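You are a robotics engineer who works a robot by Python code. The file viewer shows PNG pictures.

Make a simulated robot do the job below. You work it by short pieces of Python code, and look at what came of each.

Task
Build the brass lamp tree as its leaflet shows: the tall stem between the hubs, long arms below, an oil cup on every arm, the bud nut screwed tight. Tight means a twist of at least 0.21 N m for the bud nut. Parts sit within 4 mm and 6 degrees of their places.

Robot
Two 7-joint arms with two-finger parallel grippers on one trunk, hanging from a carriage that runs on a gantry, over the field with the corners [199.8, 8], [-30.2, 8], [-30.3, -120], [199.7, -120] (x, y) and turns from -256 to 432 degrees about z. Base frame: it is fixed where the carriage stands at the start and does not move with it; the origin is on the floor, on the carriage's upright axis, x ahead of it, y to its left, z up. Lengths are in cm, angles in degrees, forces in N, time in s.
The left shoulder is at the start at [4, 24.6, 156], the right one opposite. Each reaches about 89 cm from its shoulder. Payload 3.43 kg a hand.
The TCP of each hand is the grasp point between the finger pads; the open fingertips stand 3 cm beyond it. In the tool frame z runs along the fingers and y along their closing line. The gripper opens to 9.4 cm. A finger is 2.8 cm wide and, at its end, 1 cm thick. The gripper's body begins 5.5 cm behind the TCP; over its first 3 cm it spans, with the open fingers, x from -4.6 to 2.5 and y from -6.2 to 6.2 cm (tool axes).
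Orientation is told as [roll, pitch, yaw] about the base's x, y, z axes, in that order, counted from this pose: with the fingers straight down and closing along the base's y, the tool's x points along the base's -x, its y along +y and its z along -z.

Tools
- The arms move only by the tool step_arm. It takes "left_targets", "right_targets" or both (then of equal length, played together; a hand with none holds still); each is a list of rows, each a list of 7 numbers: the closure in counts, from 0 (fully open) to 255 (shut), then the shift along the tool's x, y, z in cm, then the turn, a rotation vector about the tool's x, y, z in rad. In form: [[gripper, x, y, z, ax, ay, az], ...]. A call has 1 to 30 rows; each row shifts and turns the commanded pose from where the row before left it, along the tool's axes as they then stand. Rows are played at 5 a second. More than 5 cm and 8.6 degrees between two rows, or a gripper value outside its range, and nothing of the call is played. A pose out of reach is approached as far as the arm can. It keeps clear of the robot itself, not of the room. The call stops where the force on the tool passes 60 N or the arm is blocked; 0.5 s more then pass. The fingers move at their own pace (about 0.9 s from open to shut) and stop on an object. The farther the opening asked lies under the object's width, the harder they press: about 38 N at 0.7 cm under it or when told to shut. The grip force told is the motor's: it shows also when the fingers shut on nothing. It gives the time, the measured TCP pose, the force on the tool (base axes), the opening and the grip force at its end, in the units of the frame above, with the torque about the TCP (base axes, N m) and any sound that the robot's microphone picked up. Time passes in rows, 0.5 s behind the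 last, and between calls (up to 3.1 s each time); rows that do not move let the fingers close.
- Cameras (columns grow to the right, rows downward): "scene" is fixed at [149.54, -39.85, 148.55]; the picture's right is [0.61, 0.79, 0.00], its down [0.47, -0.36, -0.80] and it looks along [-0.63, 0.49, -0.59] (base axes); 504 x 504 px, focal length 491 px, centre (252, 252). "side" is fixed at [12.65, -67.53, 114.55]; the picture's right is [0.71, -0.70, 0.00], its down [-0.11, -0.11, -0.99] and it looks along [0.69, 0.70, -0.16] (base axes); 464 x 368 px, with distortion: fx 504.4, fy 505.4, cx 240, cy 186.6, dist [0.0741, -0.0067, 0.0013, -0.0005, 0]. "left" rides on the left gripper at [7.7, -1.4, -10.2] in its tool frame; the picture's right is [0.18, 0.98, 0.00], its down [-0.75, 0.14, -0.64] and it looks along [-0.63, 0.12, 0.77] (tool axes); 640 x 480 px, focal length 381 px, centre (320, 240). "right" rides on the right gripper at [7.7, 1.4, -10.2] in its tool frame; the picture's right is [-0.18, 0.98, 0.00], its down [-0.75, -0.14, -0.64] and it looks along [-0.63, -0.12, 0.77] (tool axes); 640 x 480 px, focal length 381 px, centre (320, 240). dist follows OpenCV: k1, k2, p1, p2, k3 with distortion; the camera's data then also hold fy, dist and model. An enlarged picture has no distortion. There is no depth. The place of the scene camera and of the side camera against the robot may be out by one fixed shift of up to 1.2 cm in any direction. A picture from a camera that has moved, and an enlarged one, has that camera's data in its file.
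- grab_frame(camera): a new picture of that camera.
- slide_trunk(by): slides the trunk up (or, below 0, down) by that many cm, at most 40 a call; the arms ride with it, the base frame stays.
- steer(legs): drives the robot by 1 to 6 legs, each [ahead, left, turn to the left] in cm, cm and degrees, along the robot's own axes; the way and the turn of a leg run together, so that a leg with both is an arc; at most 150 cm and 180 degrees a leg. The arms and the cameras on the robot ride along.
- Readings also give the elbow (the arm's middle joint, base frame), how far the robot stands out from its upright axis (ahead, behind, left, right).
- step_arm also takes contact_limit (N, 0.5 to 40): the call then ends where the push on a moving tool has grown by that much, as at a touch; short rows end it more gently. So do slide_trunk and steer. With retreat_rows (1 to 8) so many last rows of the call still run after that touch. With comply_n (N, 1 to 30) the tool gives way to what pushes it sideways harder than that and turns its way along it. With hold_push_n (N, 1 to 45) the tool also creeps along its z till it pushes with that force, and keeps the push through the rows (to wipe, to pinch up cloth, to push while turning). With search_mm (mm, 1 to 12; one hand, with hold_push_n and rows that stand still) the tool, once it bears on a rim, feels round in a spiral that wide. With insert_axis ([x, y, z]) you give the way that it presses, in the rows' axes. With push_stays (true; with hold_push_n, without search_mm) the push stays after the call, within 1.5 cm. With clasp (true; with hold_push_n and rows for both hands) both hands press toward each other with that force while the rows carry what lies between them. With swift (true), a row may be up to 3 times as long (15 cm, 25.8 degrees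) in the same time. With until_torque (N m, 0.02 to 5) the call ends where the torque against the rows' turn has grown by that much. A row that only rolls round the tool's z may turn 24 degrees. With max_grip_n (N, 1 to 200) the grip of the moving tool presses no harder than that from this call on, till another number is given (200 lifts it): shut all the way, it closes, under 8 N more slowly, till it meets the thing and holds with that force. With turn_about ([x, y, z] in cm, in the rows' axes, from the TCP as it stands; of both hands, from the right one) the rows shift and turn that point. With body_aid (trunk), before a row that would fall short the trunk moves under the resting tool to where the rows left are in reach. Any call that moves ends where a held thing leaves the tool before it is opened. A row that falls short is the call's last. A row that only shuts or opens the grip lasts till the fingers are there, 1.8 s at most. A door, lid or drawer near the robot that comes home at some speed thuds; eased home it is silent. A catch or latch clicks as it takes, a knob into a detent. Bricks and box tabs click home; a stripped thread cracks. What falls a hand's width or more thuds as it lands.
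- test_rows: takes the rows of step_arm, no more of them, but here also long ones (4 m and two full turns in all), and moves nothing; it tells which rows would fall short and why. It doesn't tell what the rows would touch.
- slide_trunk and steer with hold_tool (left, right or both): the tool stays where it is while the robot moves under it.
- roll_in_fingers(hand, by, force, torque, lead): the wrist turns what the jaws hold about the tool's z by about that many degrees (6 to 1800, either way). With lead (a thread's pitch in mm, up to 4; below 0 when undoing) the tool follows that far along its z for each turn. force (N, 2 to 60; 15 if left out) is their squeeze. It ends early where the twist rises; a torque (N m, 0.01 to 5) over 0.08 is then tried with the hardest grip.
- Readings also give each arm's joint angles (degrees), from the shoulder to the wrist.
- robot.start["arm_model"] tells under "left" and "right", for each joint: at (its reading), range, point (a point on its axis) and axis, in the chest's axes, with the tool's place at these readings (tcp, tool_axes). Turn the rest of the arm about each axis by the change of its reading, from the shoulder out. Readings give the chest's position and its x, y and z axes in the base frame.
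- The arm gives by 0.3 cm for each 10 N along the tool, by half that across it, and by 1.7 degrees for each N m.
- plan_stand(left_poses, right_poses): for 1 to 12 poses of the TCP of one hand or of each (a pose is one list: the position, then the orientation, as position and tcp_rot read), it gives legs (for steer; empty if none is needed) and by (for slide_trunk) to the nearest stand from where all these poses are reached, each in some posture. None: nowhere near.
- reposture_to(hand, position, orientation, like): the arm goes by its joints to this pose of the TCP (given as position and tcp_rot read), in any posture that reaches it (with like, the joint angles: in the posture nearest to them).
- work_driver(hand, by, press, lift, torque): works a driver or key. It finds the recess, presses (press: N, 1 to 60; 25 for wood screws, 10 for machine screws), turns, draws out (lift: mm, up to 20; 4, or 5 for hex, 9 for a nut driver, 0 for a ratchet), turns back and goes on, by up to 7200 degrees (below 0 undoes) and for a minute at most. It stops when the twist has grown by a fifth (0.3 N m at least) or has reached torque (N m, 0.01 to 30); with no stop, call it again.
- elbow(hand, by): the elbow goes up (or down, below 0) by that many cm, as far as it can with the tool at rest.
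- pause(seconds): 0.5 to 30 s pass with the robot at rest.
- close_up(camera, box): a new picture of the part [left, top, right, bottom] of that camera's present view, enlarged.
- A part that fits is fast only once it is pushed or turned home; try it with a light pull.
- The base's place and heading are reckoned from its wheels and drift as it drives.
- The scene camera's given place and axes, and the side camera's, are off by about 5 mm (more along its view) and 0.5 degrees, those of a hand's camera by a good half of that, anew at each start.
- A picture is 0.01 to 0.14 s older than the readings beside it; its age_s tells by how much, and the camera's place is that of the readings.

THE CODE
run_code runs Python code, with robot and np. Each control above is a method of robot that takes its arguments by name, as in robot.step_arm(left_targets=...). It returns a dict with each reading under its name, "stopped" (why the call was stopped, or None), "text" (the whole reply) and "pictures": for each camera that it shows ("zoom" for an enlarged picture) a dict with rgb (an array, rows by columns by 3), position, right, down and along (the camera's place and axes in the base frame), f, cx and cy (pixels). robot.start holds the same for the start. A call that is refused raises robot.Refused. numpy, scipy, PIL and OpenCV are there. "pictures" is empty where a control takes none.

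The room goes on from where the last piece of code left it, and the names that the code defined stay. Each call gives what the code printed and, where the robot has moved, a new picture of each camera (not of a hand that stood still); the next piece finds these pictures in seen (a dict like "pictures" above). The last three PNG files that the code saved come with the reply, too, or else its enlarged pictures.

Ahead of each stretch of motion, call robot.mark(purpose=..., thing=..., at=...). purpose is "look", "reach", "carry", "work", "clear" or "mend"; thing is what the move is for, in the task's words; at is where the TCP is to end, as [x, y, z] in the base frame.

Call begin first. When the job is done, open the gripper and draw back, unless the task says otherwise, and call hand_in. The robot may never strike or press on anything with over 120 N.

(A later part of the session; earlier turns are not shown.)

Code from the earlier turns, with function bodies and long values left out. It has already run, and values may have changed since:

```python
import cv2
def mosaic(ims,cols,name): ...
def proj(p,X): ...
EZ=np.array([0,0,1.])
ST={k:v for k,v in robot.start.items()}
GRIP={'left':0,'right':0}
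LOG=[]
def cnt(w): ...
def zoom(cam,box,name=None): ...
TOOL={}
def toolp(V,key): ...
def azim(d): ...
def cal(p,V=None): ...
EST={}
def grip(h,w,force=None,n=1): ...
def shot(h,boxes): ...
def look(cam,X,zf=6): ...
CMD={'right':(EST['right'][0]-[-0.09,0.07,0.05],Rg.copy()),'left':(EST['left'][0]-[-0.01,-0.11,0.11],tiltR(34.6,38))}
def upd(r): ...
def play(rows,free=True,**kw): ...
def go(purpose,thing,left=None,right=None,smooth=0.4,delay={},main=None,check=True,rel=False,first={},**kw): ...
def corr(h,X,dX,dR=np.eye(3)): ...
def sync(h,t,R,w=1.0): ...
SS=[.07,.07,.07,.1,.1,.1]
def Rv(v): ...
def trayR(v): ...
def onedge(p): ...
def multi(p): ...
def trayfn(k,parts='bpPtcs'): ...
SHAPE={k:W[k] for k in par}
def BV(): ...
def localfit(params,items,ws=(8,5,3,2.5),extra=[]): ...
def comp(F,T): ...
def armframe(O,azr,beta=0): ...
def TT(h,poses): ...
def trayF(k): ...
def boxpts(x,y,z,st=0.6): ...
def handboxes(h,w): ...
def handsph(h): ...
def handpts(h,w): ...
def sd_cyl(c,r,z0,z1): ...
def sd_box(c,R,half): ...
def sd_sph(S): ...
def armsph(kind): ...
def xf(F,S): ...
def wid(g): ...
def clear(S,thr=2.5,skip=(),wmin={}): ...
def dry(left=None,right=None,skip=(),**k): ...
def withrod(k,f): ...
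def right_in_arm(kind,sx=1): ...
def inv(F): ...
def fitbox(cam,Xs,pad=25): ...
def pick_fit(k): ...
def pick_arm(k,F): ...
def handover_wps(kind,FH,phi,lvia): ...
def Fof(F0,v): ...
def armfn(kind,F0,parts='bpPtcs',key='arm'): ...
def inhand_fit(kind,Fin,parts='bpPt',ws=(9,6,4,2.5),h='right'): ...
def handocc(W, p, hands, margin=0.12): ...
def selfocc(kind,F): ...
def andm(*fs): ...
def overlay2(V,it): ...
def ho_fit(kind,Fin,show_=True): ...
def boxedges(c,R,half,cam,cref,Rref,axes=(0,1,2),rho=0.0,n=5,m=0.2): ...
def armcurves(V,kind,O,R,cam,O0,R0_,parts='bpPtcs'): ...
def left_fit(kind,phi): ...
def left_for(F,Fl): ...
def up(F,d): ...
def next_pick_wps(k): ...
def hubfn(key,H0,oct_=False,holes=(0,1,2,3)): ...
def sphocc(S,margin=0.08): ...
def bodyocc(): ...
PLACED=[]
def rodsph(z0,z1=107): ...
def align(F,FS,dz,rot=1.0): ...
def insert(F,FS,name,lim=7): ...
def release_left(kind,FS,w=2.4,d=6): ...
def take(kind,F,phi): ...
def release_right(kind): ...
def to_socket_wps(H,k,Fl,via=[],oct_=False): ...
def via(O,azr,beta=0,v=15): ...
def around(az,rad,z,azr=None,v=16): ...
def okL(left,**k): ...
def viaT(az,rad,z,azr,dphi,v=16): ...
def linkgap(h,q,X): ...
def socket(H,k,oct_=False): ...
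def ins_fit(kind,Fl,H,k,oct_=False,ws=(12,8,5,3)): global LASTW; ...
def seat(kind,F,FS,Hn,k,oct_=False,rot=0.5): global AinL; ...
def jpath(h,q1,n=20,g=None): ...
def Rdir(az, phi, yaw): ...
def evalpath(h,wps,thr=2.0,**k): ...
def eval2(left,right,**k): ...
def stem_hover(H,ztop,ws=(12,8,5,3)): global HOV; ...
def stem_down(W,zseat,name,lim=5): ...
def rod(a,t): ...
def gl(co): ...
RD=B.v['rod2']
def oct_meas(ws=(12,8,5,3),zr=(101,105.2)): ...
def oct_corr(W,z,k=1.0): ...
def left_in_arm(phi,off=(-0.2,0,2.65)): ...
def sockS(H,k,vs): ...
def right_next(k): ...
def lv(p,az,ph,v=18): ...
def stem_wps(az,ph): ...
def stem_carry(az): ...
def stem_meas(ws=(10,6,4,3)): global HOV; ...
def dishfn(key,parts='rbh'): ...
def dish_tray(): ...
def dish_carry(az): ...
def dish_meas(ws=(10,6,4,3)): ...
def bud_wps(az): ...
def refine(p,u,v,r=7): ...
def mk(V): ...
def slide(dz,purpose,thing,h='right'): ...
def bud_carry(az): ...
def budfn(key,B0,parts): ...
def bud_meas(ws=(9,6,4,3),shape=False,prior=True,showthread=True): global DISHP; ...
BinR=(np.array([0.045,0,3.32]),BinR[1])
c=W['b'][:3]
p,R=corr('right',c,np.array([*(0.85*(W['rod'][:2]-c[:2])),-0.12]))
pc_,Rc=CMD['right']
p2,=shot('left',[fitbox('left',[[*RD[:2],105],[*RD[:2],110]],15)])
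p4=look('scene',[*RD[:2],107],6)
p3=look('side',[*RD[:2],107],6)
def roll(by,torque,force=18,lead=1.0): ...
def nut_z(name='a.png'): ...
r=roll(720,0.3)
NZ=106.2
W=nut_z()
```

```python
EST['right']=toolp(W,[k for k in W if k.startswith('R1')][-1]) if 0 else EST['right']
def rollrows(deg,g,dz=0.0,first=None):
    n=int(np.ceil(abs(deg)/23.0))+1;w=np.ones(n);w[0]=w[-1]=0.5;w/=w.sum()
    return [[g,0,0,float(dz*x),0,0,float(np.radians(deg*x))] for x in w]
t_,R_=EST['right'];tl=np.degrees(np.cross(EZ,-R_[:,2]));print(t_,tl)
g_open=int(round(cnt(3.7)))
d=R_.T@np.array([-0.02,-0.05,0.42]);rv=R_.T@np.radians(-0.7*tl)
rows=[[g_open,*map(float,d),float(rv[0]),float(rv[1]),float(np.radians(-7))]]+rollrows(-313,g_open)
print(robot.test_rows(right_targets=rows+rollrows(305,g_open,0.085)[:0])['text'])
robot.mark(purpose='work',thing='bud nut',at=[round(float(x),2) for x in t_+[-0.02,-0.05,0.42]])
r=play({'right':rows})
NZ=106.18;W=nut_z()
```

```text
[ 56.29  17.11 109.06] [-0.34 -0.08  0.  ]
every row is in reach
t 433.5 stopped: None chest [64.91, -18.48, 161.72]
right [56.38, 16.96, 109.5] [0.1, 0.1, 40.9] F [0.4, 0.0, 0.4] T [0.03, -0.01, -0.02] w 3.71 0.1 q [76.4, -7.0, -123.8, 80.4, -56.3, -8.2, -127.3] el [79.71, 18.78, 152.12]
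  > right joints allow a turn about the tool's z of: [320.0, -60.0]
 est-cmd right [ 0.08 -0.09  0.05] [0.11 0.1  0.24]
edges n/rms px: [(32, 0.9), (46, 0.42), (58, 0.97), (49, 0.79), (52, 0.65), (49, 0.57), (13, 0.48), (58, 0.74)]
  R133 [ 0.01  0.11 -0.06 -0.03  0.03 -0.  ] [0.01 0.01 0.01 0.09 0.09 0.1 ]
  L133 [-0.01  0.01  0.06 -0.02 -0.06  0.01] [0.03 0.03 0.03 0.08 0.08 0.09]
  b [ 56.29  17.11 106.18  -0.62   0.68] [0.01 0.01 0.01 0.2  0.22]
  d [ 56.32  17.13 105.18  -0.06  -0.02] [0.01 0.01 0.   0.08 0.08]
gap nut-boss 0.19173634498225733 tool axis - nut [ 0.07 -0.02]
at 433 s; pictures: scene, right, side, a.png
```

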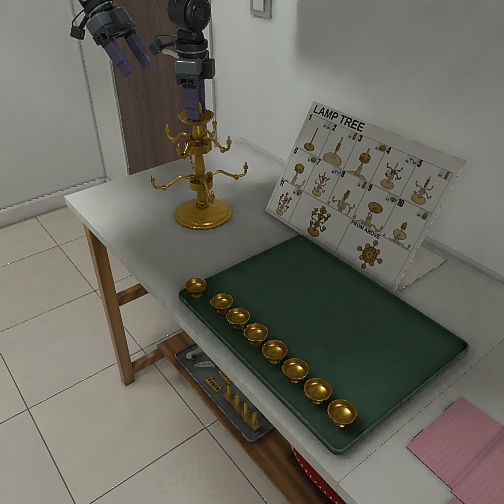

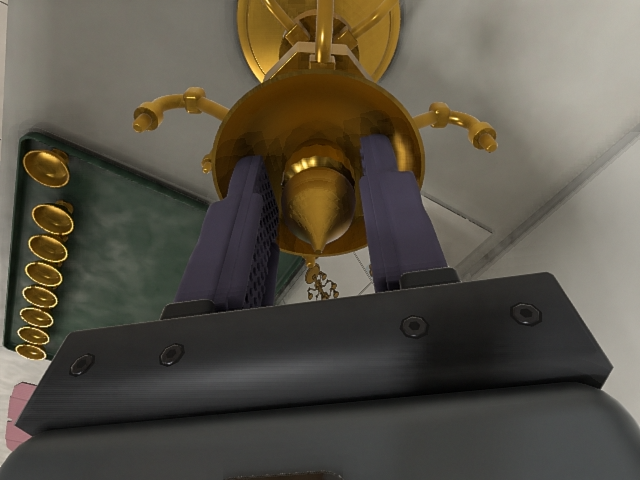

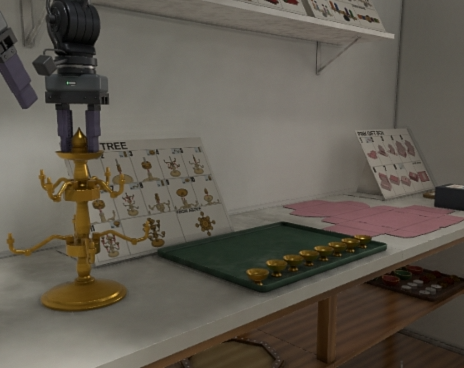

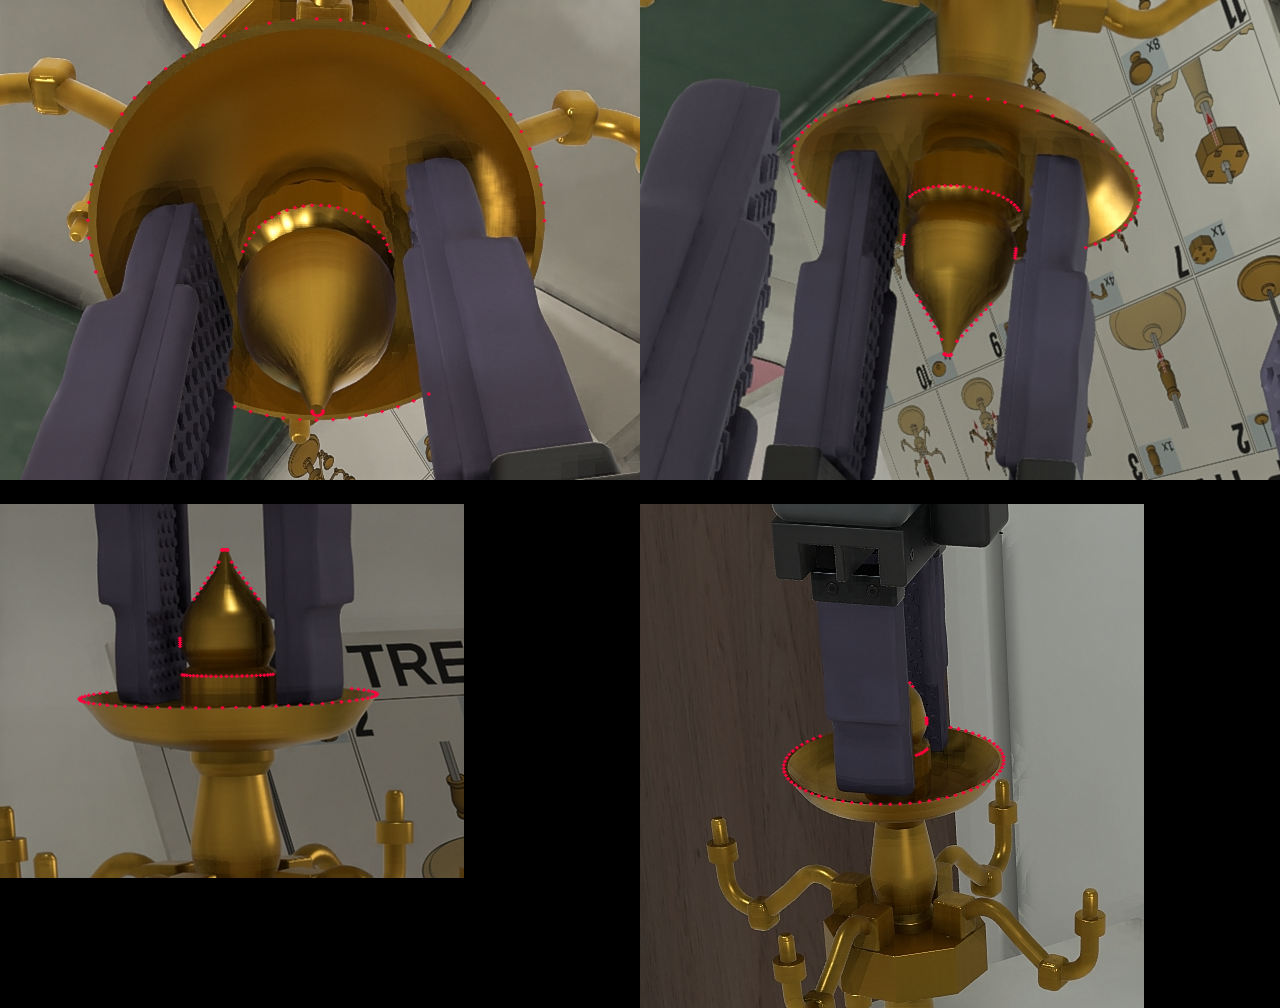

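```python
def stroke(deg,lim=0.15):
    robot.mark(purpose='work',thing='bud nut',at=[round(float(x),2) for x in EST['right'][0]-[0,0,deg/3600]])
    r=grip('right',None,18)
    assert np.linalg.norm(r['right_ft_force'])<9
    rows=rollrows(deg,255,deg/3600)
    return play({'right':rows},until_torque=lim)
r=stroke(290)
print(r['text'][-300:])
NZ=106.1;W=nut_z()
```

```text
t 434.8 stopped: None chest [64.89, -18.46, 161.72]
right [56.42, 17.07, 109.44] [0.2, 0.1, 40.6] F [-1.7, 1.8, -0.7] T [-0.05, -0.01, 0.0] w 2.75 18.5 q [76.4, -7.0, -123.7, 80.4, -56.3, -8.3, -127.0] el [79.71, 18.78, 152.12]
  > right joints allow a turn about the tool's z of: [320.0, -60.0]
 est-cmd right [0.07 0.04 0.01] [ 0.15  0.22 -0.08]
t 438.0 stopped: None chest [64.92, -18.48, 161.71]
right [56.42, 17.07, 109.39] [0.0, 0.2, 110.4] F [1.0, 0.1, -0.9] T [0.07, -0.1, 0.01] w 2.75 18.7 q [56.2, 0.5, -94.0, 74.5, -75.9, -31.1, 145.5] el [83.9, 15.16, 142.41]
  > right joints allow a turn about the tool's z of: [30.0, -350.0]
 est-cmd right [ 0.1   0.06 -0.01] [-0.04 -0.06 -0.25]
a turn about the tool's z of: [30.0, -350.0]
trunk travel left (down, up): [-77.0, 1.1]
robot x, y, heading: [64.94, -18.15, 94.7]
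stands out: [46.4, 9.4, 63.9, 30.5]
chest position: [64.92, -18.48, 161.71]
chest axes: [[-0.0806, 0.9967, -0.0001], [-0.9967, -0.0806, -0.0001], [-0.0001, 0.0001, 1.0]]
edges n/rms px: [(29, 0.97), (49, 0.38), (1, 0.59), (56, 0.61), (23, 0.33), (54, 0.69), (33, 0.93), (54, 0.61)]
  R135 [-0.05 -0.01 -0.01  0.06  0.01  0.  ] [0.01 0.01 0.01 0.09 0.09 0.1 ]
  L135 [ 0.03  0.01  0.04 -0.03 -0.03 -0.  ] [0.04 0.03 0.03 0.08 0.08 0.09]
  b [ 56.34  17.05 106.09  -1.36  -0.29] [0.01 0.01 0.01 0.24 0.2 ]
  d [ 56.32  17.1  105.18  -0.12   0.02] [0.01 0.01 0.01 0.08 0.08]
gap nut-boss 0.10976979978871948 tool axis - nut [-0.02  0.07]
at 438 s; pictures: scene, right, side, a.png
```

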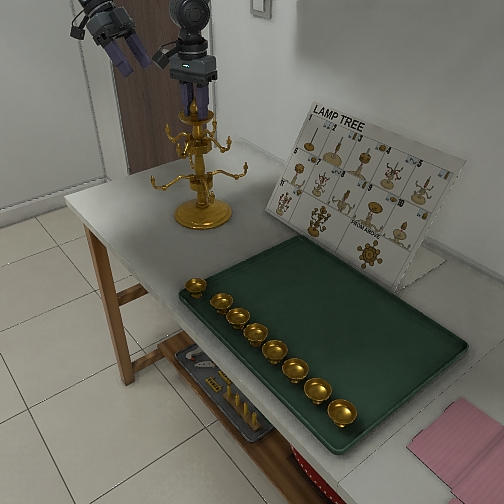

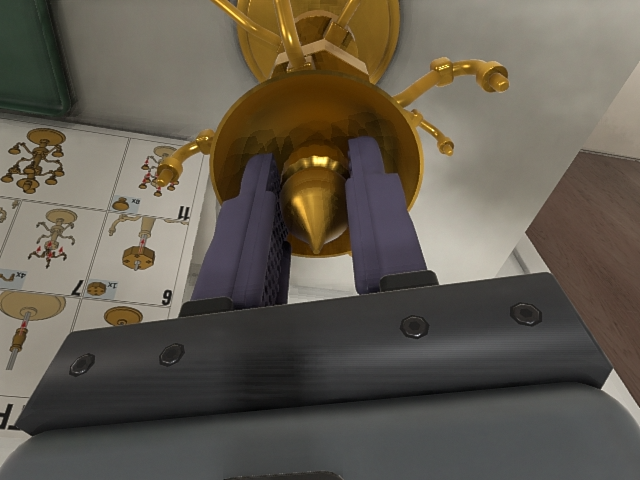

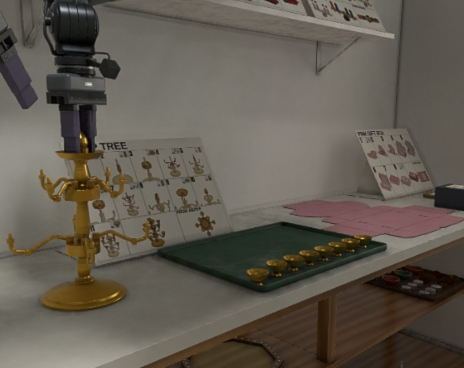

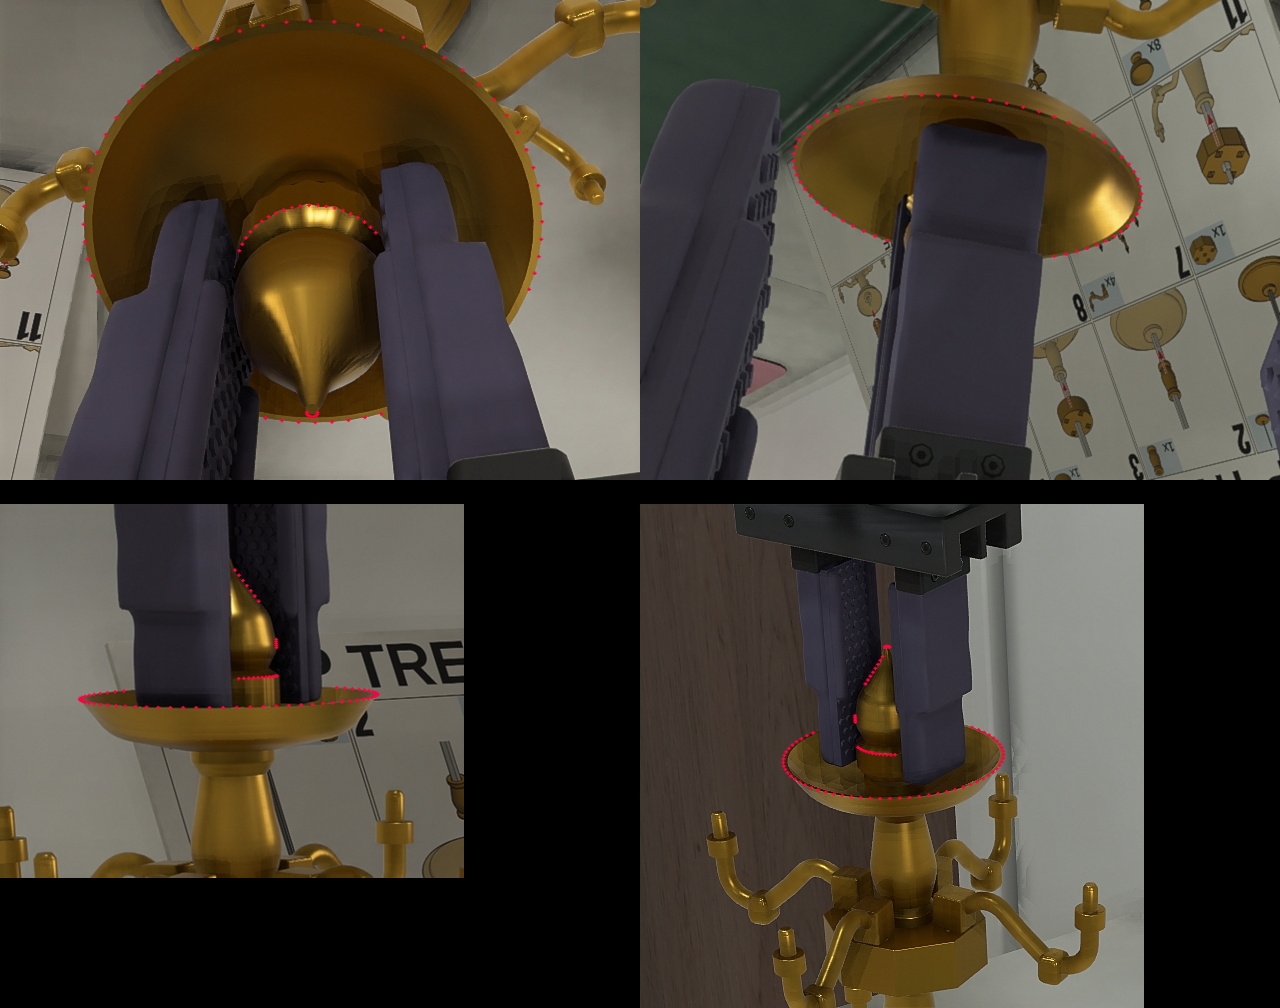

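```python
def back(deg):
    robot.mark(purpose='work',thing='bud nut',at=[round(float(x),2) for x in EST['right'][0]])
    return play({'right':[[g_open,0,0,0,0,0,0]]+rollrows(-deg,g_open)})
r=back(290)
r=stroke(290,0.12)
NZ=106.02;W=nut_z()
```

```text
t 441.6 stopped: None chest [65.0, -18.36, 161.85]
right [56.45, 17.02, 109.39] [0.0, 0.0, 40.7] F [0.2, 0.6, -1.7] T [0.01, 0.01, -0.01] w 3.66 0.2 q [76.3, -7.2, -124.1, 80.1, -56.1, -8.2, -127.0] el [79.93, 19.02, 151.99]
  > right joints allow a turn about the tool's z of: [320.0, -60.0]
 est-cmd right [ 0.12 -0.01  0.05] [0.1  0.01 0.01]
t 443.4 stopped: None chest [64.98, -18.35, 161.84]
right [56.41, 17.06, 109.39] [0.2, 0.0, 40.7] F [-1.4, 0.7, 0.1] T [-0.11, 0.01, 0.03] w 2.75 18.7 q [76.4, -7.2, -124.1, 80.2, -55.9, -8.3, -127.0] el [79.93, 19.02, 151.99]
  > right joints allow a turn about the tool's z of: [320.0, -60.0]
 est-cmd right [0.08 0.03 0.05] [ 0.21  0.12 -0.  ]
t 446.6 stopped: None chest [65.03, -18.36, 161.73]
right [56.19, 17.14, 109.28] [0.0, -0.1, 110.4] F [2.0, 0.8, 0.8] T [0.04, 0.04, 0.02] w 2.75 18.7 q [56.1, 0.5, -94.0, 74.6, -75.8, -31.6, 145.4] el [84.25, 15.46, 142.6]
  > right joints allow a turn about the tool's z of: [30.0, -350.0]
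 est-cmd right [ 0.02  0.06 -0.05] [ 0.24  0.02 -0.26]
edges n/rms px: [(30, 1.21), (47, 0.42), (6, 0.43), (55, 0.71), (24, 0.6), (55, 0.49), (34, 1.18), (54, 0.67)]
  R138 [ 0.02 -0.01  0.05  0.07  0.04 -0.  ] [0.01 0.01 0.01 0.09 0.09 0.1 ]
  L138 [ 0.04  0.01  0.03 -0.03 -0.06 -0.  ] [0.04 0.03 0.03 0.08 0.08 0.09]
  b [ 56.34  17.04 106.02  -1.55  -0.17] [0.01 0.01 0.01 0.25 0.2 ]
  d [ 56.32  17.1  105.18  -0.08   0.03] [0.01 0.01 0.01 0.08 0.08]
gap nut-boss 0.03748544675412968 tool axis - nut [-0.02  0.08]
at 447 s; pictures: scene, side, a.png
```

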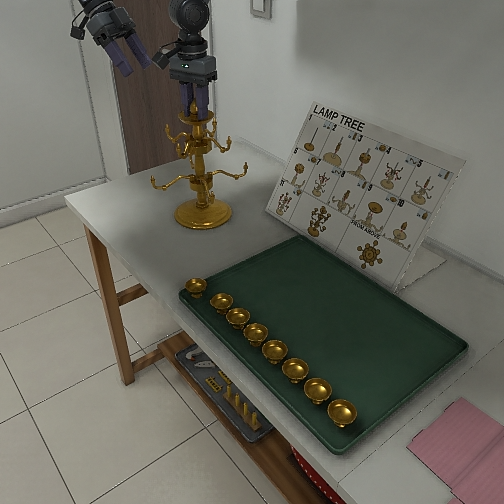

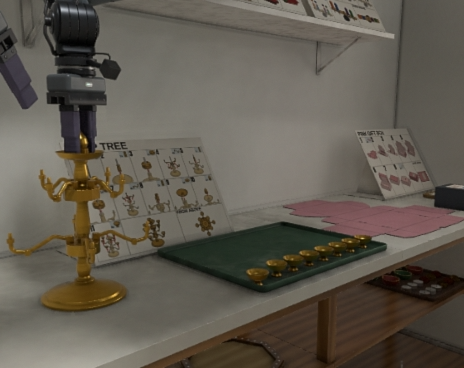

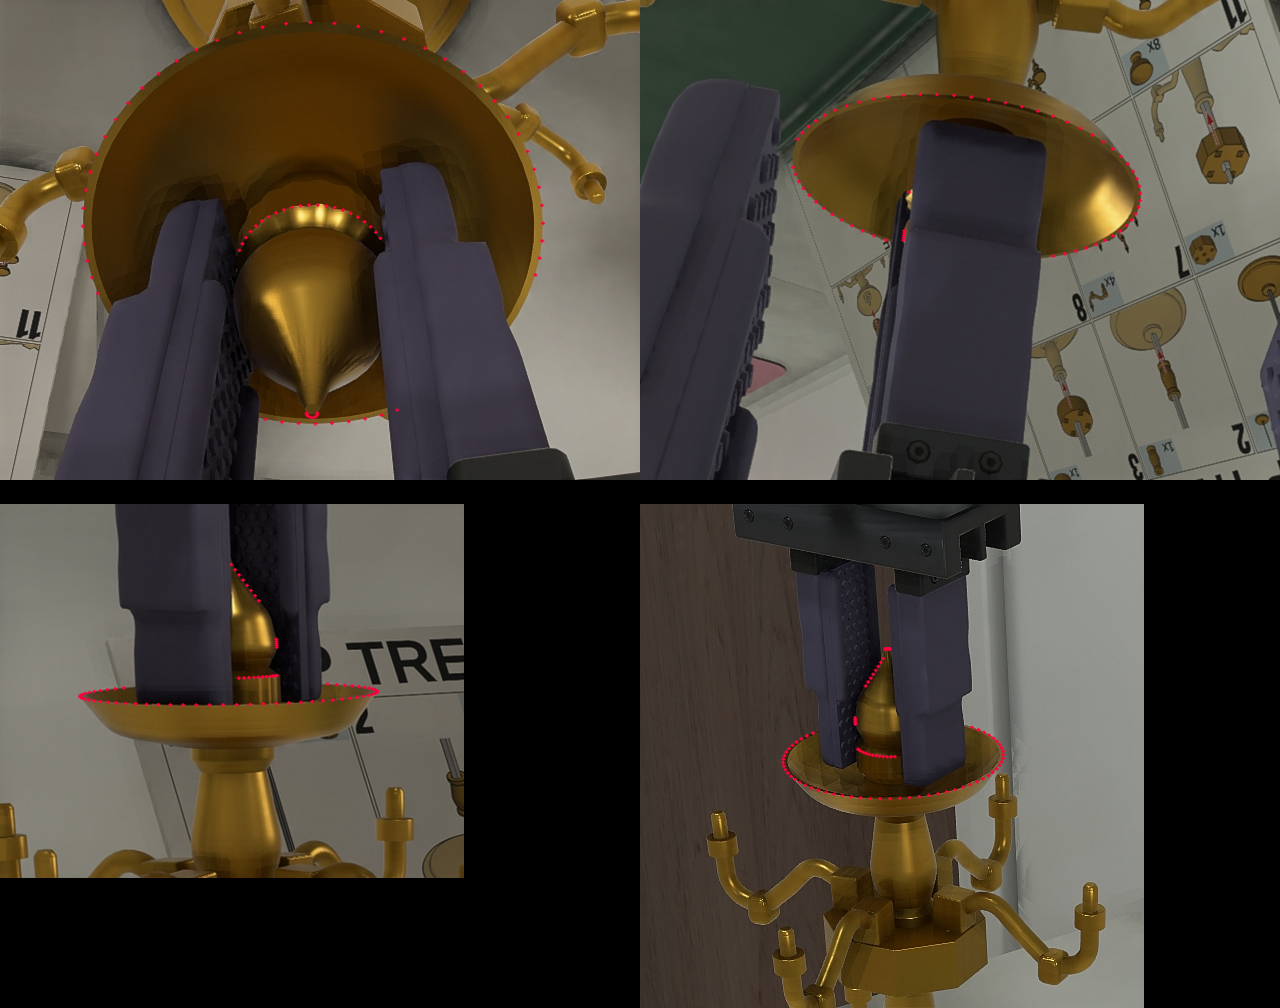

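```python
r=back(280)
robot.mark(purpose='work',thing='bud nut',at=[round(float(x),2) for x in EST['right'][0]-[0,0,0.04]])
r=grip('right',None,38)
rows=[[255,0,0,a/3600,0,0,float(np.radians(a))] for a in [10,16,16,16,12,10]+[7]*24]
r=play({'right':rows},until_torque=0.12)
print(r['text'][:1200])
```

```text
t 450.3 stopped: None chest [64.95, -18.39, 161.62]
right [56.42, 17.07, 109.12] [0.1, 0.0, 30.5] F [-0.5, -0.3, 0.7] T [-0.01, 0.07, -0.01] w 3.65 0.1 q [76.5, -7.4, -124.4, 80.1, -55.8, -7.9, -116.7] el [79.74, 18.68, 151.94]
  > right joints allow a turn about the tool's z of: [310.0, -70.0]
 est-cmd right [ 0.12  0.05 -0.1 ] [ 0.13  0.   -0.17]
t 451.0 stopped: None chest [64.94, -18.38, 161.62]
right [56.4, 17.09, 109.12] [0.2, 0.0, 30.5] F [-1.0, 0.2, 0.5] T [-0.03, 0.03, 0.05] w 2.75 38.1 q [76.5, -7.4, -124.5, 80.1, -55.7, -7.9, -116.6] el [79.74, 18.68, 151.94]
  > right joints allow a turn about the tool's z of: [310.0, -70.0]
 est-cmd right [ 0.1   0.07 -0.11] [ 0.21  0.05 -0.18]
t 456.4 stopped: stopped in row 19 (right hand): the torque grew by the amount asked; the commanded pose is now the measured one chest [64.94, -18.39, 161.57]
right [56.21, 16.95, 109.18] [-0.3, -0.2, -137.3] F [-0.2, -0.2, -0.5] T [-0.09, -0.12, -0.1] w 2.64 37.9 q [57.8, 0.4, -96.7, 75.2, -74.1, -29.2, 34.3] el [83.88, 15.67, 143.24]
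  > right joints allow a turn about the tool's z of: [140.0, -240.0]
  > stopped in row 19 (right hand): the torque grew by the amount asked; the commanded pose is now the measured one
 est-cmd right [-0.01  0.01 -0.07] [ 0.13  0.32 -0.11]
time: 456.4
left_position: [41.16, 10.0, 117.09]
left_tcp_rot: [0.4, -34.7, 25.0]
left_ft_force: [0.3, -0.4, 0.0]
left_ft_torque: [0.02, 0.0, 0.01]
left_grip_width: 5.97
left_finger_force: 0.1
left_joint angles: [32.6, 75.5, -77.8, 126.0, -28.2, -13.5, 46.3]
left_elbow: [7.72, -12.34, 152.29]
right_position: [56.21, 16.95, 109.18]
right_tcp_rot: [-0.3, -0.2, -137.3]
right_ft_force: [-0.2, -0.2, -0.5]
right_ft_torque: [-0.09, -0.12, -0.1]
right_grip_width: 2.64
right_finger_force: 37.9
right_joint angles: [57.8, 0.4, -96.7, 75.2, -74.1, -29.2, 34.3]
right_elbow: [83.88, 15.67, 143.24]
right joints allow a turn about the tool's z of: [140.0, -240.0]
trunk travel left (down, up): [-76.9, 1.2]
robot x, y, heading: [64.95, -18.15, 94.7]
stands out: [46.0, 9.4, 63.9, 30.4]
chest position: [64.94, -18.39, 161.57]
chest axes: [[-0.0805, 0.9968, 0.0], [-0.9968, -0.0805, 0.0001], [0.0001, 0.0001, 1.0]]
stopped in row 19 (right hand): the torque grew by the amount asked; the commanded pose is now the measured one
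at 456 s; pictures: scene, right, side
```

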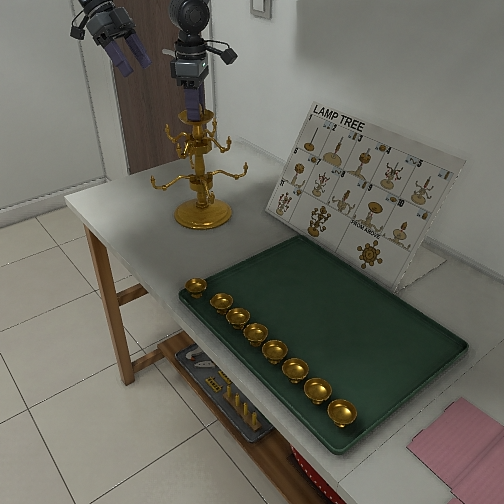

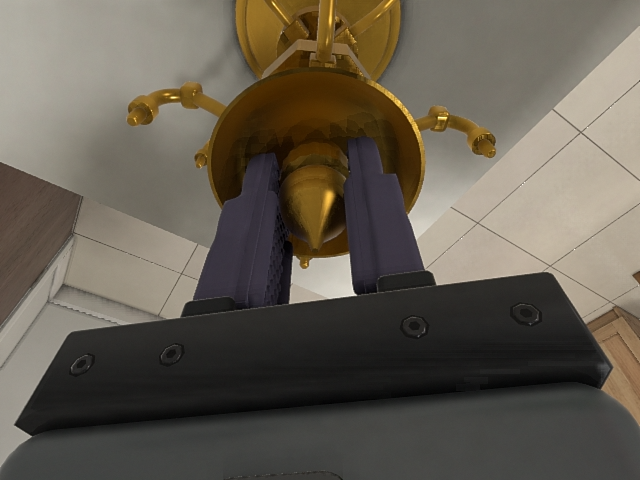

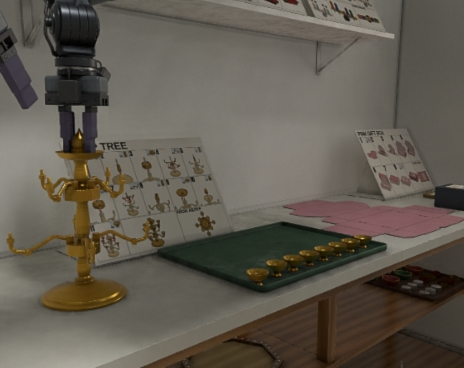

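```python
def tighten(deg,lim,step=0.3):
    n=int(np.ceil(deg/step));rows=[[255,0,0,0,0,0,float(np.radians(deg/n))]]*n+[[255,0,0,0,0,0,0]]*2
    r=play({'right':rows},until_torque=lim);print([l for l in r['text'].split('\n') if 'right_mean' in l or 'sound' in l.lower() or 'heard' in l.lower()]);return r
r=tighten(3,0.40)
```

```text
t 458.9 stopped: None chest [64.89, -18.51, 161.58]
right [56.21, 16.96, 109.18] [-0.2, -0.2, -139.7] F [-2.3, -1.0, -0.5] T [-0.06, -0.02, 0.06] w 2.64 38.3 q [57.5, 0.5, -96.2, 75.1, -74.3, -29.5, 36.4] el [84.18, 15.82, 142.88]
  > right joints allow a turn about the tool's z of: [140.0, -240.0]
 est-cmd right [-0.11 -0.05 -0.13] [0.11 0.28 0.57]
['right_mean force: [-1.62, -2.69, 0.28]']
at 459 s; pictures: scene, side
```

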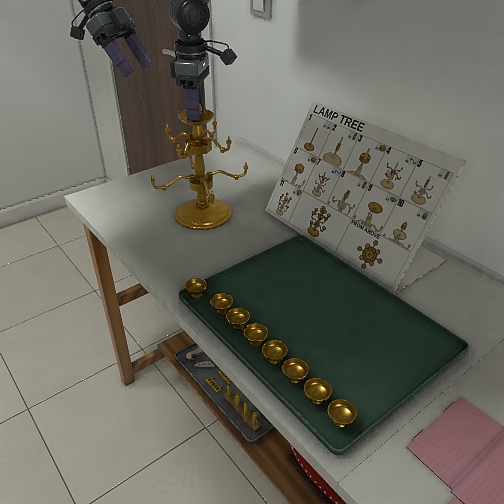

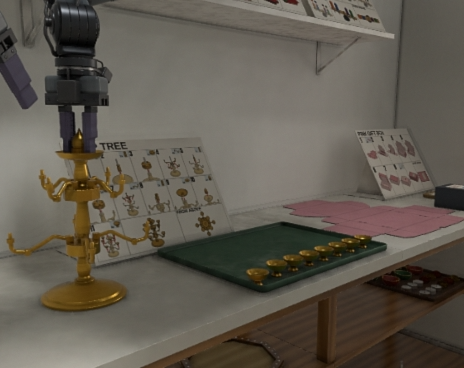

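```python
r=tighten(16,0.24,0.6)
```

```text
t 464.8 stopped: None chest [64.88, -18.48, 161.62]
right [56.2, 16.99, 109.18] [-0.1, -0.5, -155.5] F [-2.0, 1.3, -0.3] T [0.04, -0.05, 0.18] w 2.64 38.3 q [57.6, 0.6, -96.5, 75.2, -74.0, -29.3, 52.4] el [84.14, 15.79, 143.28]
  > right joints allow a turn about the tool's z of: [130.0, -260.0]
 est-cmd right [-0.05  0.   -0.09] [0.03 0.48 0.62]
['right_mean force: [-2.89, 1.41, -0.31]']
at 465 s; pictures: scene, right, side
```

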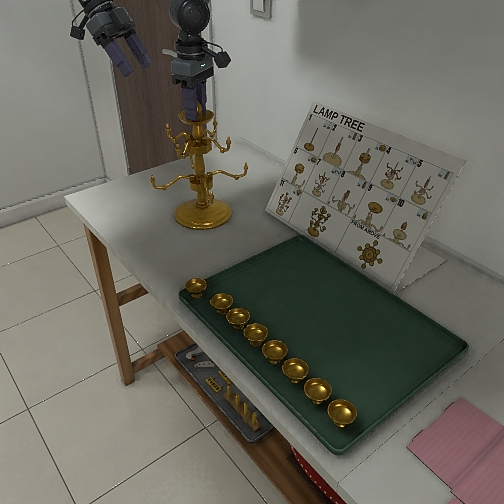

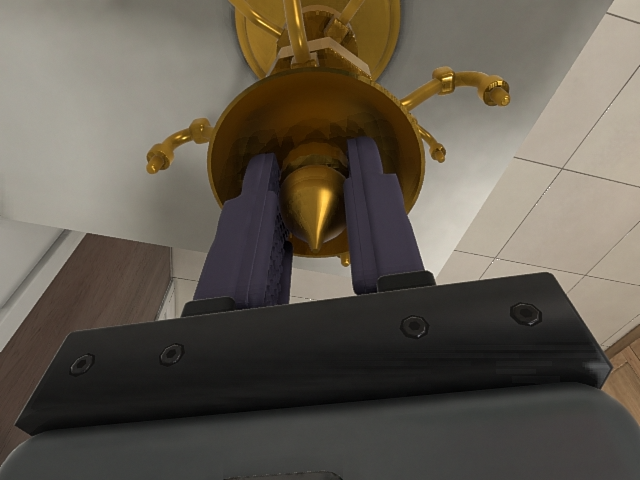

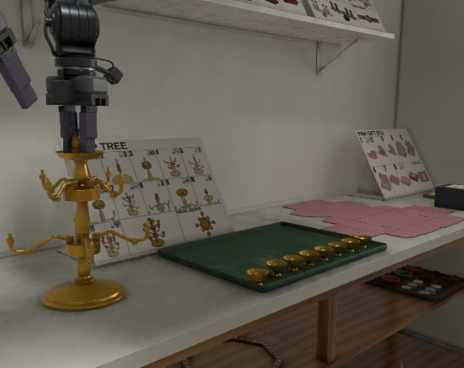

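```python
r=tighten(24,0.17,1.2)
```

```text
t 469.3 stopped: None chest [64.89, -18.47, 161.63]
right [56.2, 17.02, 109.15] [-0.1, -0.3, -179.5] F [-1.6, 2.0, -0.3] T [0.11, 0.15, 0.17] w 2.64 38.5 q [56.8, 0.5, -95.3, 74.8, -74.7, -30.4, 75.7] el [84.0, 15.37, 142.91]
  > right joints allow a turn about the tool's z of: [100.0, -280.0]
 est-cmd right [-0.08 -0.   -0.1 ] [0.25 0.31 0.6 ]
['right_mean force: [-1.43, 2.22, 0.3]']
at 469 s; pictures: scene, right, side
```

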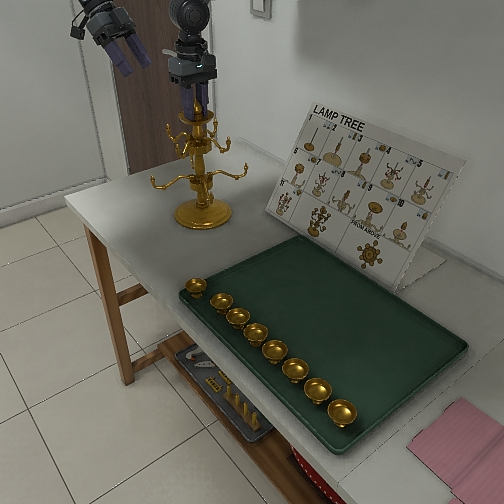

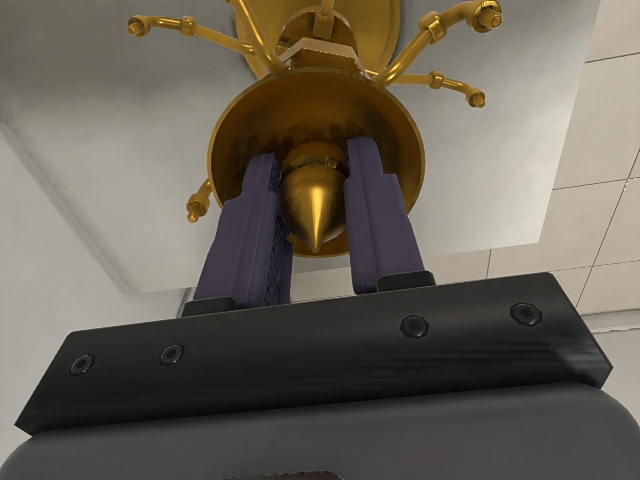

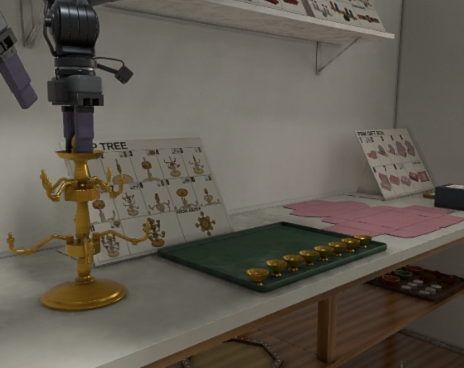

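```python
print(r['text'])
def spig_guess(F,kind): return F[0]+F[1]@[SHAPE['arm'+kind][0],0,2.19]
for kind,F in PLACED: print(kind,spig_guess(F,kind),azim(spig_guess(F,kind)-[*RD[:2],0]))
pa=zoom('side',[0,140,176,320]);pb=zoom('scene',[135,95,275,235])
ims=[]
for p in(pa,pb):
    im=p['rgb'].copy();q=cal(p)
    for kind,F in PLACED:
        u,v=proj(q,spig_guess(F,kind)[None])[0];cv2.circle(im,(int(round(u)),int(round(v))),2,(255,0,0),-1)
    ims.append(cv2.resize(im,None,fx=1.8,fy=1.8))
mosaic(ims,2,'a.png')
```

```text
time: 469.3
left_position: [41.13, 10.03, 117.11]
left_tcp_rot: [0.4, -34.7, 25.0]
left_ft_force: [0.4, -0.4, -0.5]
left_mean force: [0.41, -0.15, -0.2]
left_ft_torque: [0.0, 0.02, -0.01]
left_grip_width: 5.97
left_finger_force: 0.1
left_joint angles: [32.6, 75.4, -77.8, 125.9, -28.1, -13.5, 46.2]
left_elbow: [7.72, -12.34, 152.29]
right_position: [56.2, 17.02, 109.15]
right_tcp_rot: [-0.1, -0.3, -179.5]
right_ft_force: [-1.6, 2.0, -0.3]
right_mean force: [-1.43, 2.22, 0.3]
right_ft_torque: [0.11, 0.15, 0.17]
right_grip_width: 2.64
right_finger_force: 38.5
right_joint angles: [56.8, 0.5, -95.3, 74.8, -74.7, -30.4, 75.7]
right_elbow: [84.0, 15.37, 142.91]
right joints allow a turn about the tool's z of: [100.0, -280.0]
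trunk travel left (down, up): [-76.9, 1.2]
robot x, y, heading: [64.94, -18.15, 94.7]
stands out: [46.2, 9.4, 63.9, 30.5]
chest position: [64.89, -18.47, 161.63]
chest axes: [[-0.0806, 0.9967, 0.0002], [-0.9967, -0.0806, 0.0002], [0.0002, -0.0002, 1.0]]
L [52.23  6.21 92.31] -110.51909930263704
L [67.2  13.04 92.32] -20.509609168618415
L [60.32 28.06 92.38] 69.8823092597412
L [45.4  21.37 92.31] 158.70892537144928
S [ 52.66  24.4  102.36] 116.61712005811991
S [ 59.98   9.82 102.28] -63.30635993672288
S [ 63.61  20.75 102.33] 26.461386858528602
S [ 48.96  13.48 102.34] -153.65045475751123
at 469 s; pictures: a.png
```

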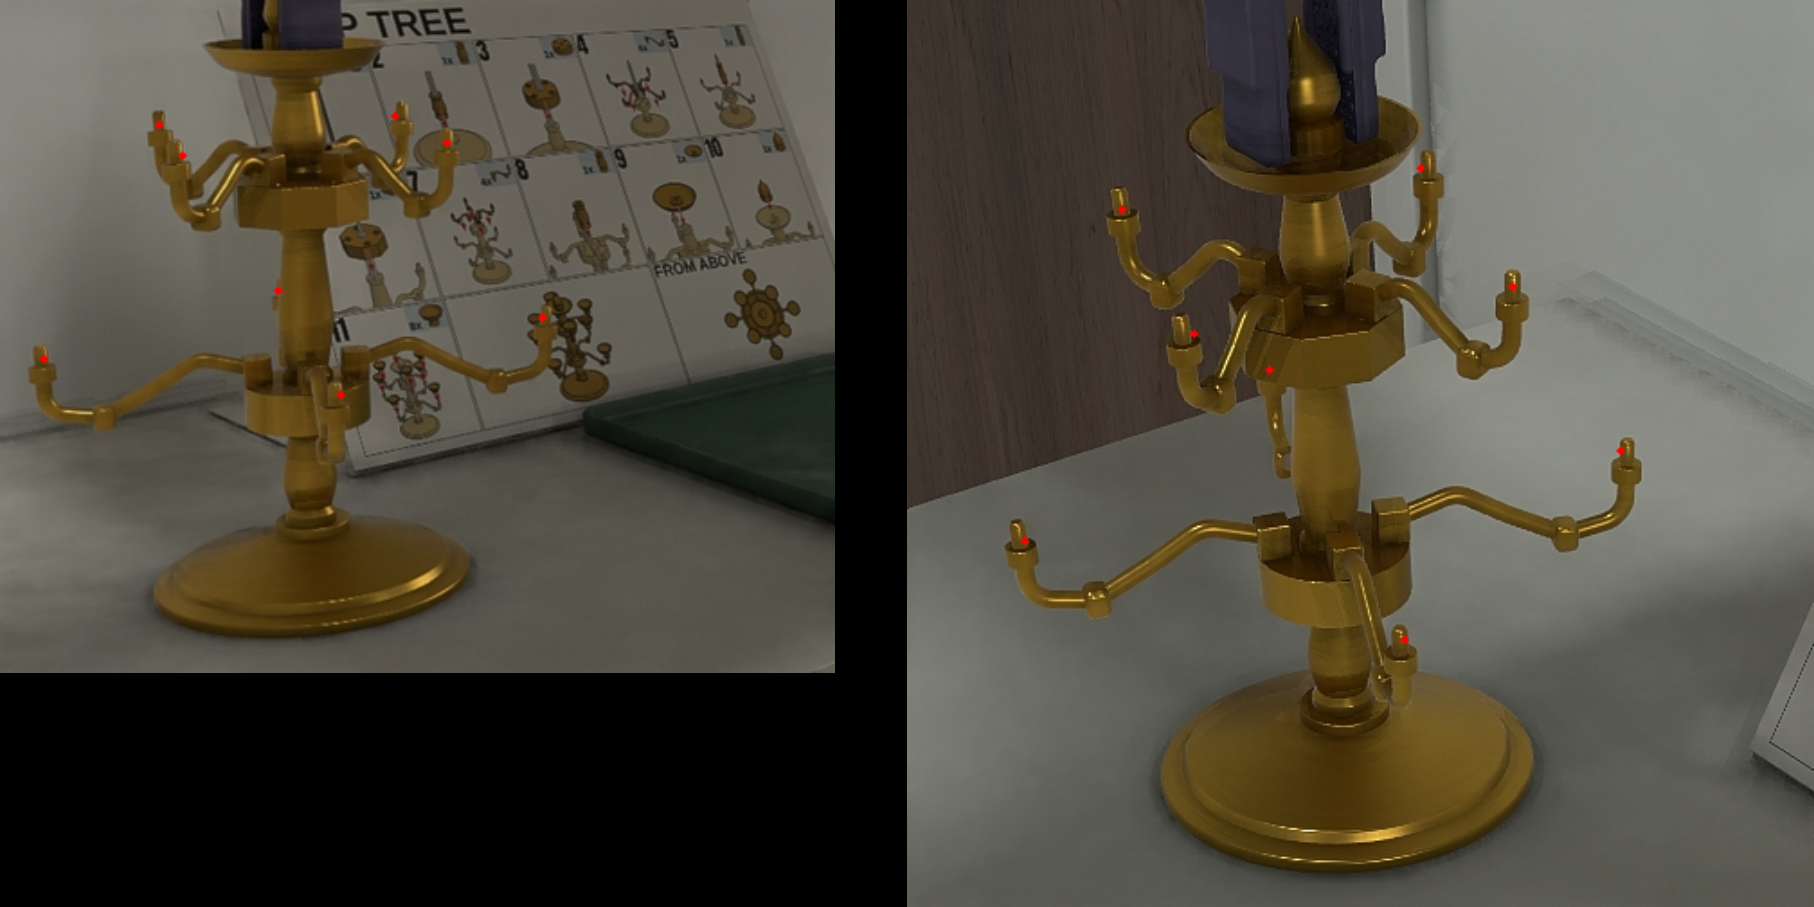

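```python
t=robot.test_rows(right_targets=[[255,0,0,0,0,0,0.01]]);print(t.keys())
g=robot.grab_frame(camera='right');print(g.keys())
K0=zoom('right',[265,130,365,205])
print([ (round(l['time'],1),l['right_ft_torque'][2]) for l in LOG[-14:]])
```

```text
dict_keys(['stopped', 'text', 'every row is in reach', 'pictures'])
dict_keys(['stopped', 'text', 'taken', 'pictures'])
[(364.9, 0.0), (429.8, 0.0), (433.5, -0.02), (434.8, 0.0), (438.0, 0.01), (441.6, -0.01), (443.4, 0.03), (446.6, 0.02), (450.3, -0.01), (451.0, 0.05), (456.4, -0.1), (458.9, 0.06), (464.8, 0.18), (469.3, 0.17)]
at 469 s; pictures: scene, side, 1343_zoom.png
```

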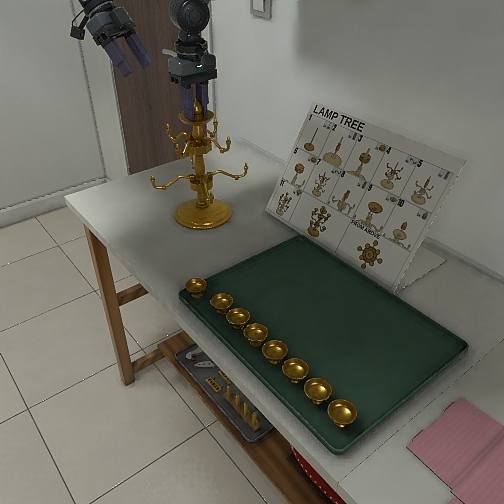

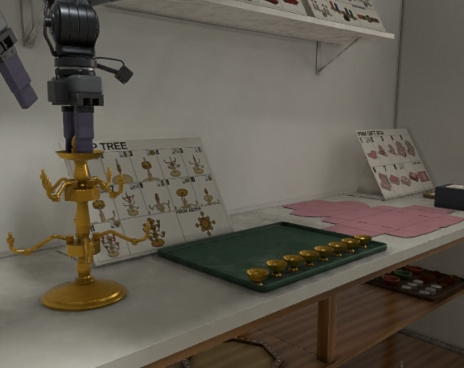

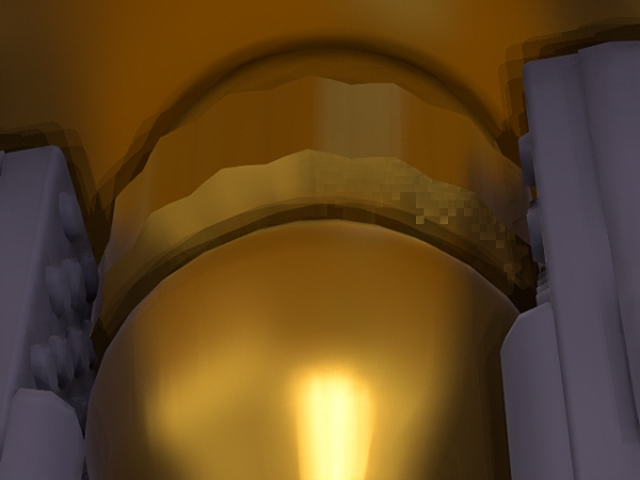

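```python
r=tighten(30,0.15,1.5)
K1=zoom('right',[265,130,365,205]);pb2=zoom('scene',[135,95,275,235])
mosaic([K0['rgb'],K1['rgb'],pb['rgb'],pb2['rgb']],2,'a.png')
```

```text
t 474.9 stopped: stopped in row 16 (right hand): the torque grew by the amount asked; the commanded pose is now the measured one chest [65.01, -18.41, 161.47]
right [56.22, 17.06, 109.14] [-0.2, -0.5, 158.6] F [-3.1, 1.3, 0.5] T [-0.02, -0.06, -0.2] w 2.64 37.8 q [59.0, 0.4, -98.4, 75.8, -73.0, -28.0, 99.4] el [83.98, 16.27, 143.39]
  > right joints allow a turn about the tool's z of: [80.0, -300.0]
  > stopped in row 16 (right hand): the torque grew by the amount asked; the commanded pose is now the measured one
 est-cmd right [-0.06  0.04 -0.08] [ 0.38  0.42 -0.03]
[]
at 475 s; pictures: scene, right, side, a.png
```

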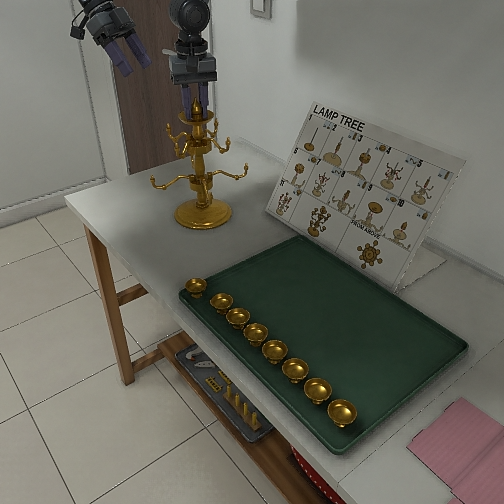

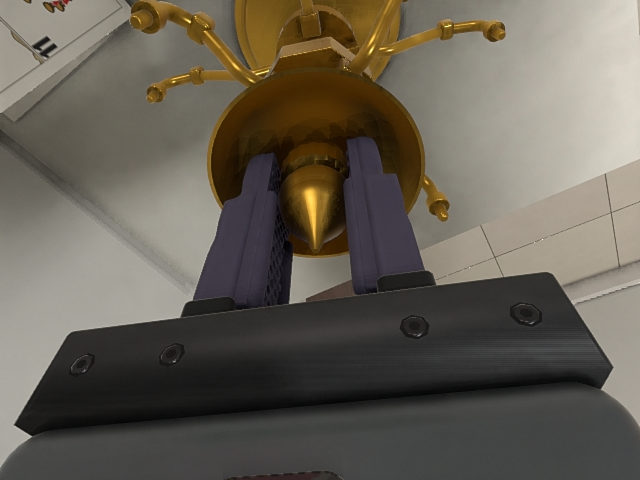

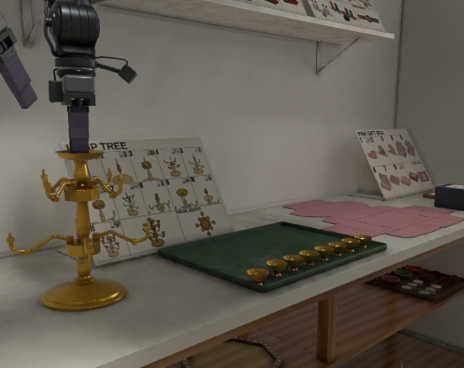

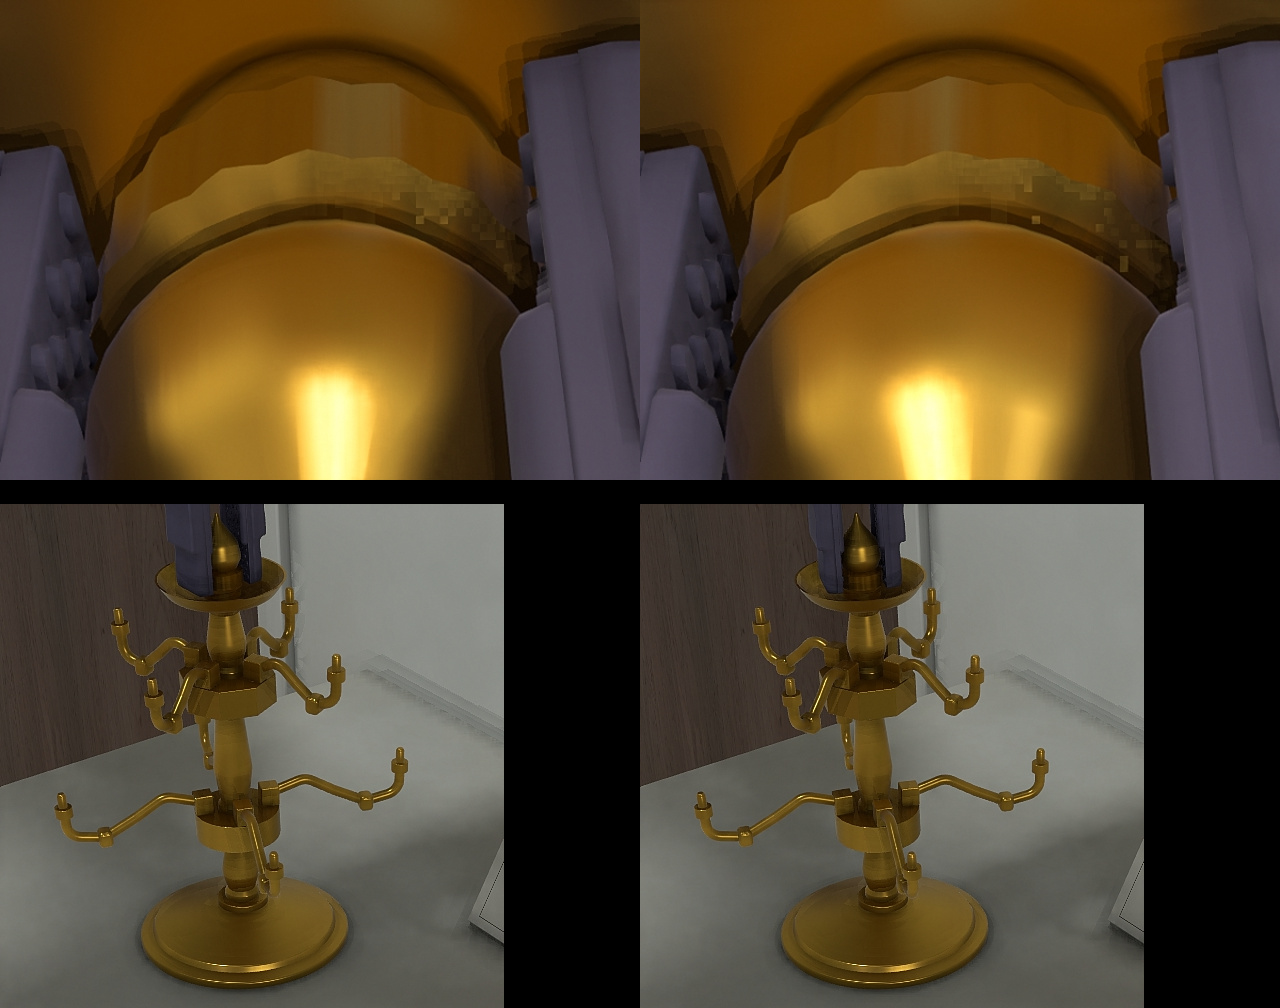

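```python
r=tighten(5,0.62,0.6)
vals=[r['right_ft_torque'][2]]
for i in range(3):
    q=robot.pause(seconds=0.5);vals.append(q['right_ft_torque'][2])
print(vals,q['right_tcp_rot'])
```

```text
t 478.4 stopped: None chest [65.01, -18.41, 161.47]
right [56.23, 17.06, 109.14] [-0.1, -0.5, 154.5] F [-2.6, 1.2, -0.2] T [-0.03, -0.01, 0.23] w 2.64 38.0 q [58.4, 0.5, -97.4, 75.7, -73.6, -28.8, 103.1] el [83.99, 15.84, 143.69]
  > right joints allow a turn about the tool's z of: [80.0, -310.0]
 est-cmd right [-0.03 -0.03 -0.11] [0.46 0.44 0.8 ]
['right_mean force: [-2.78, 1.81, -0.02]']
[0.23, 0.18, 0.09, 0.04] [-0.1, -0.6, 154.2]
at 480 s; pictures: scene, right, side
```

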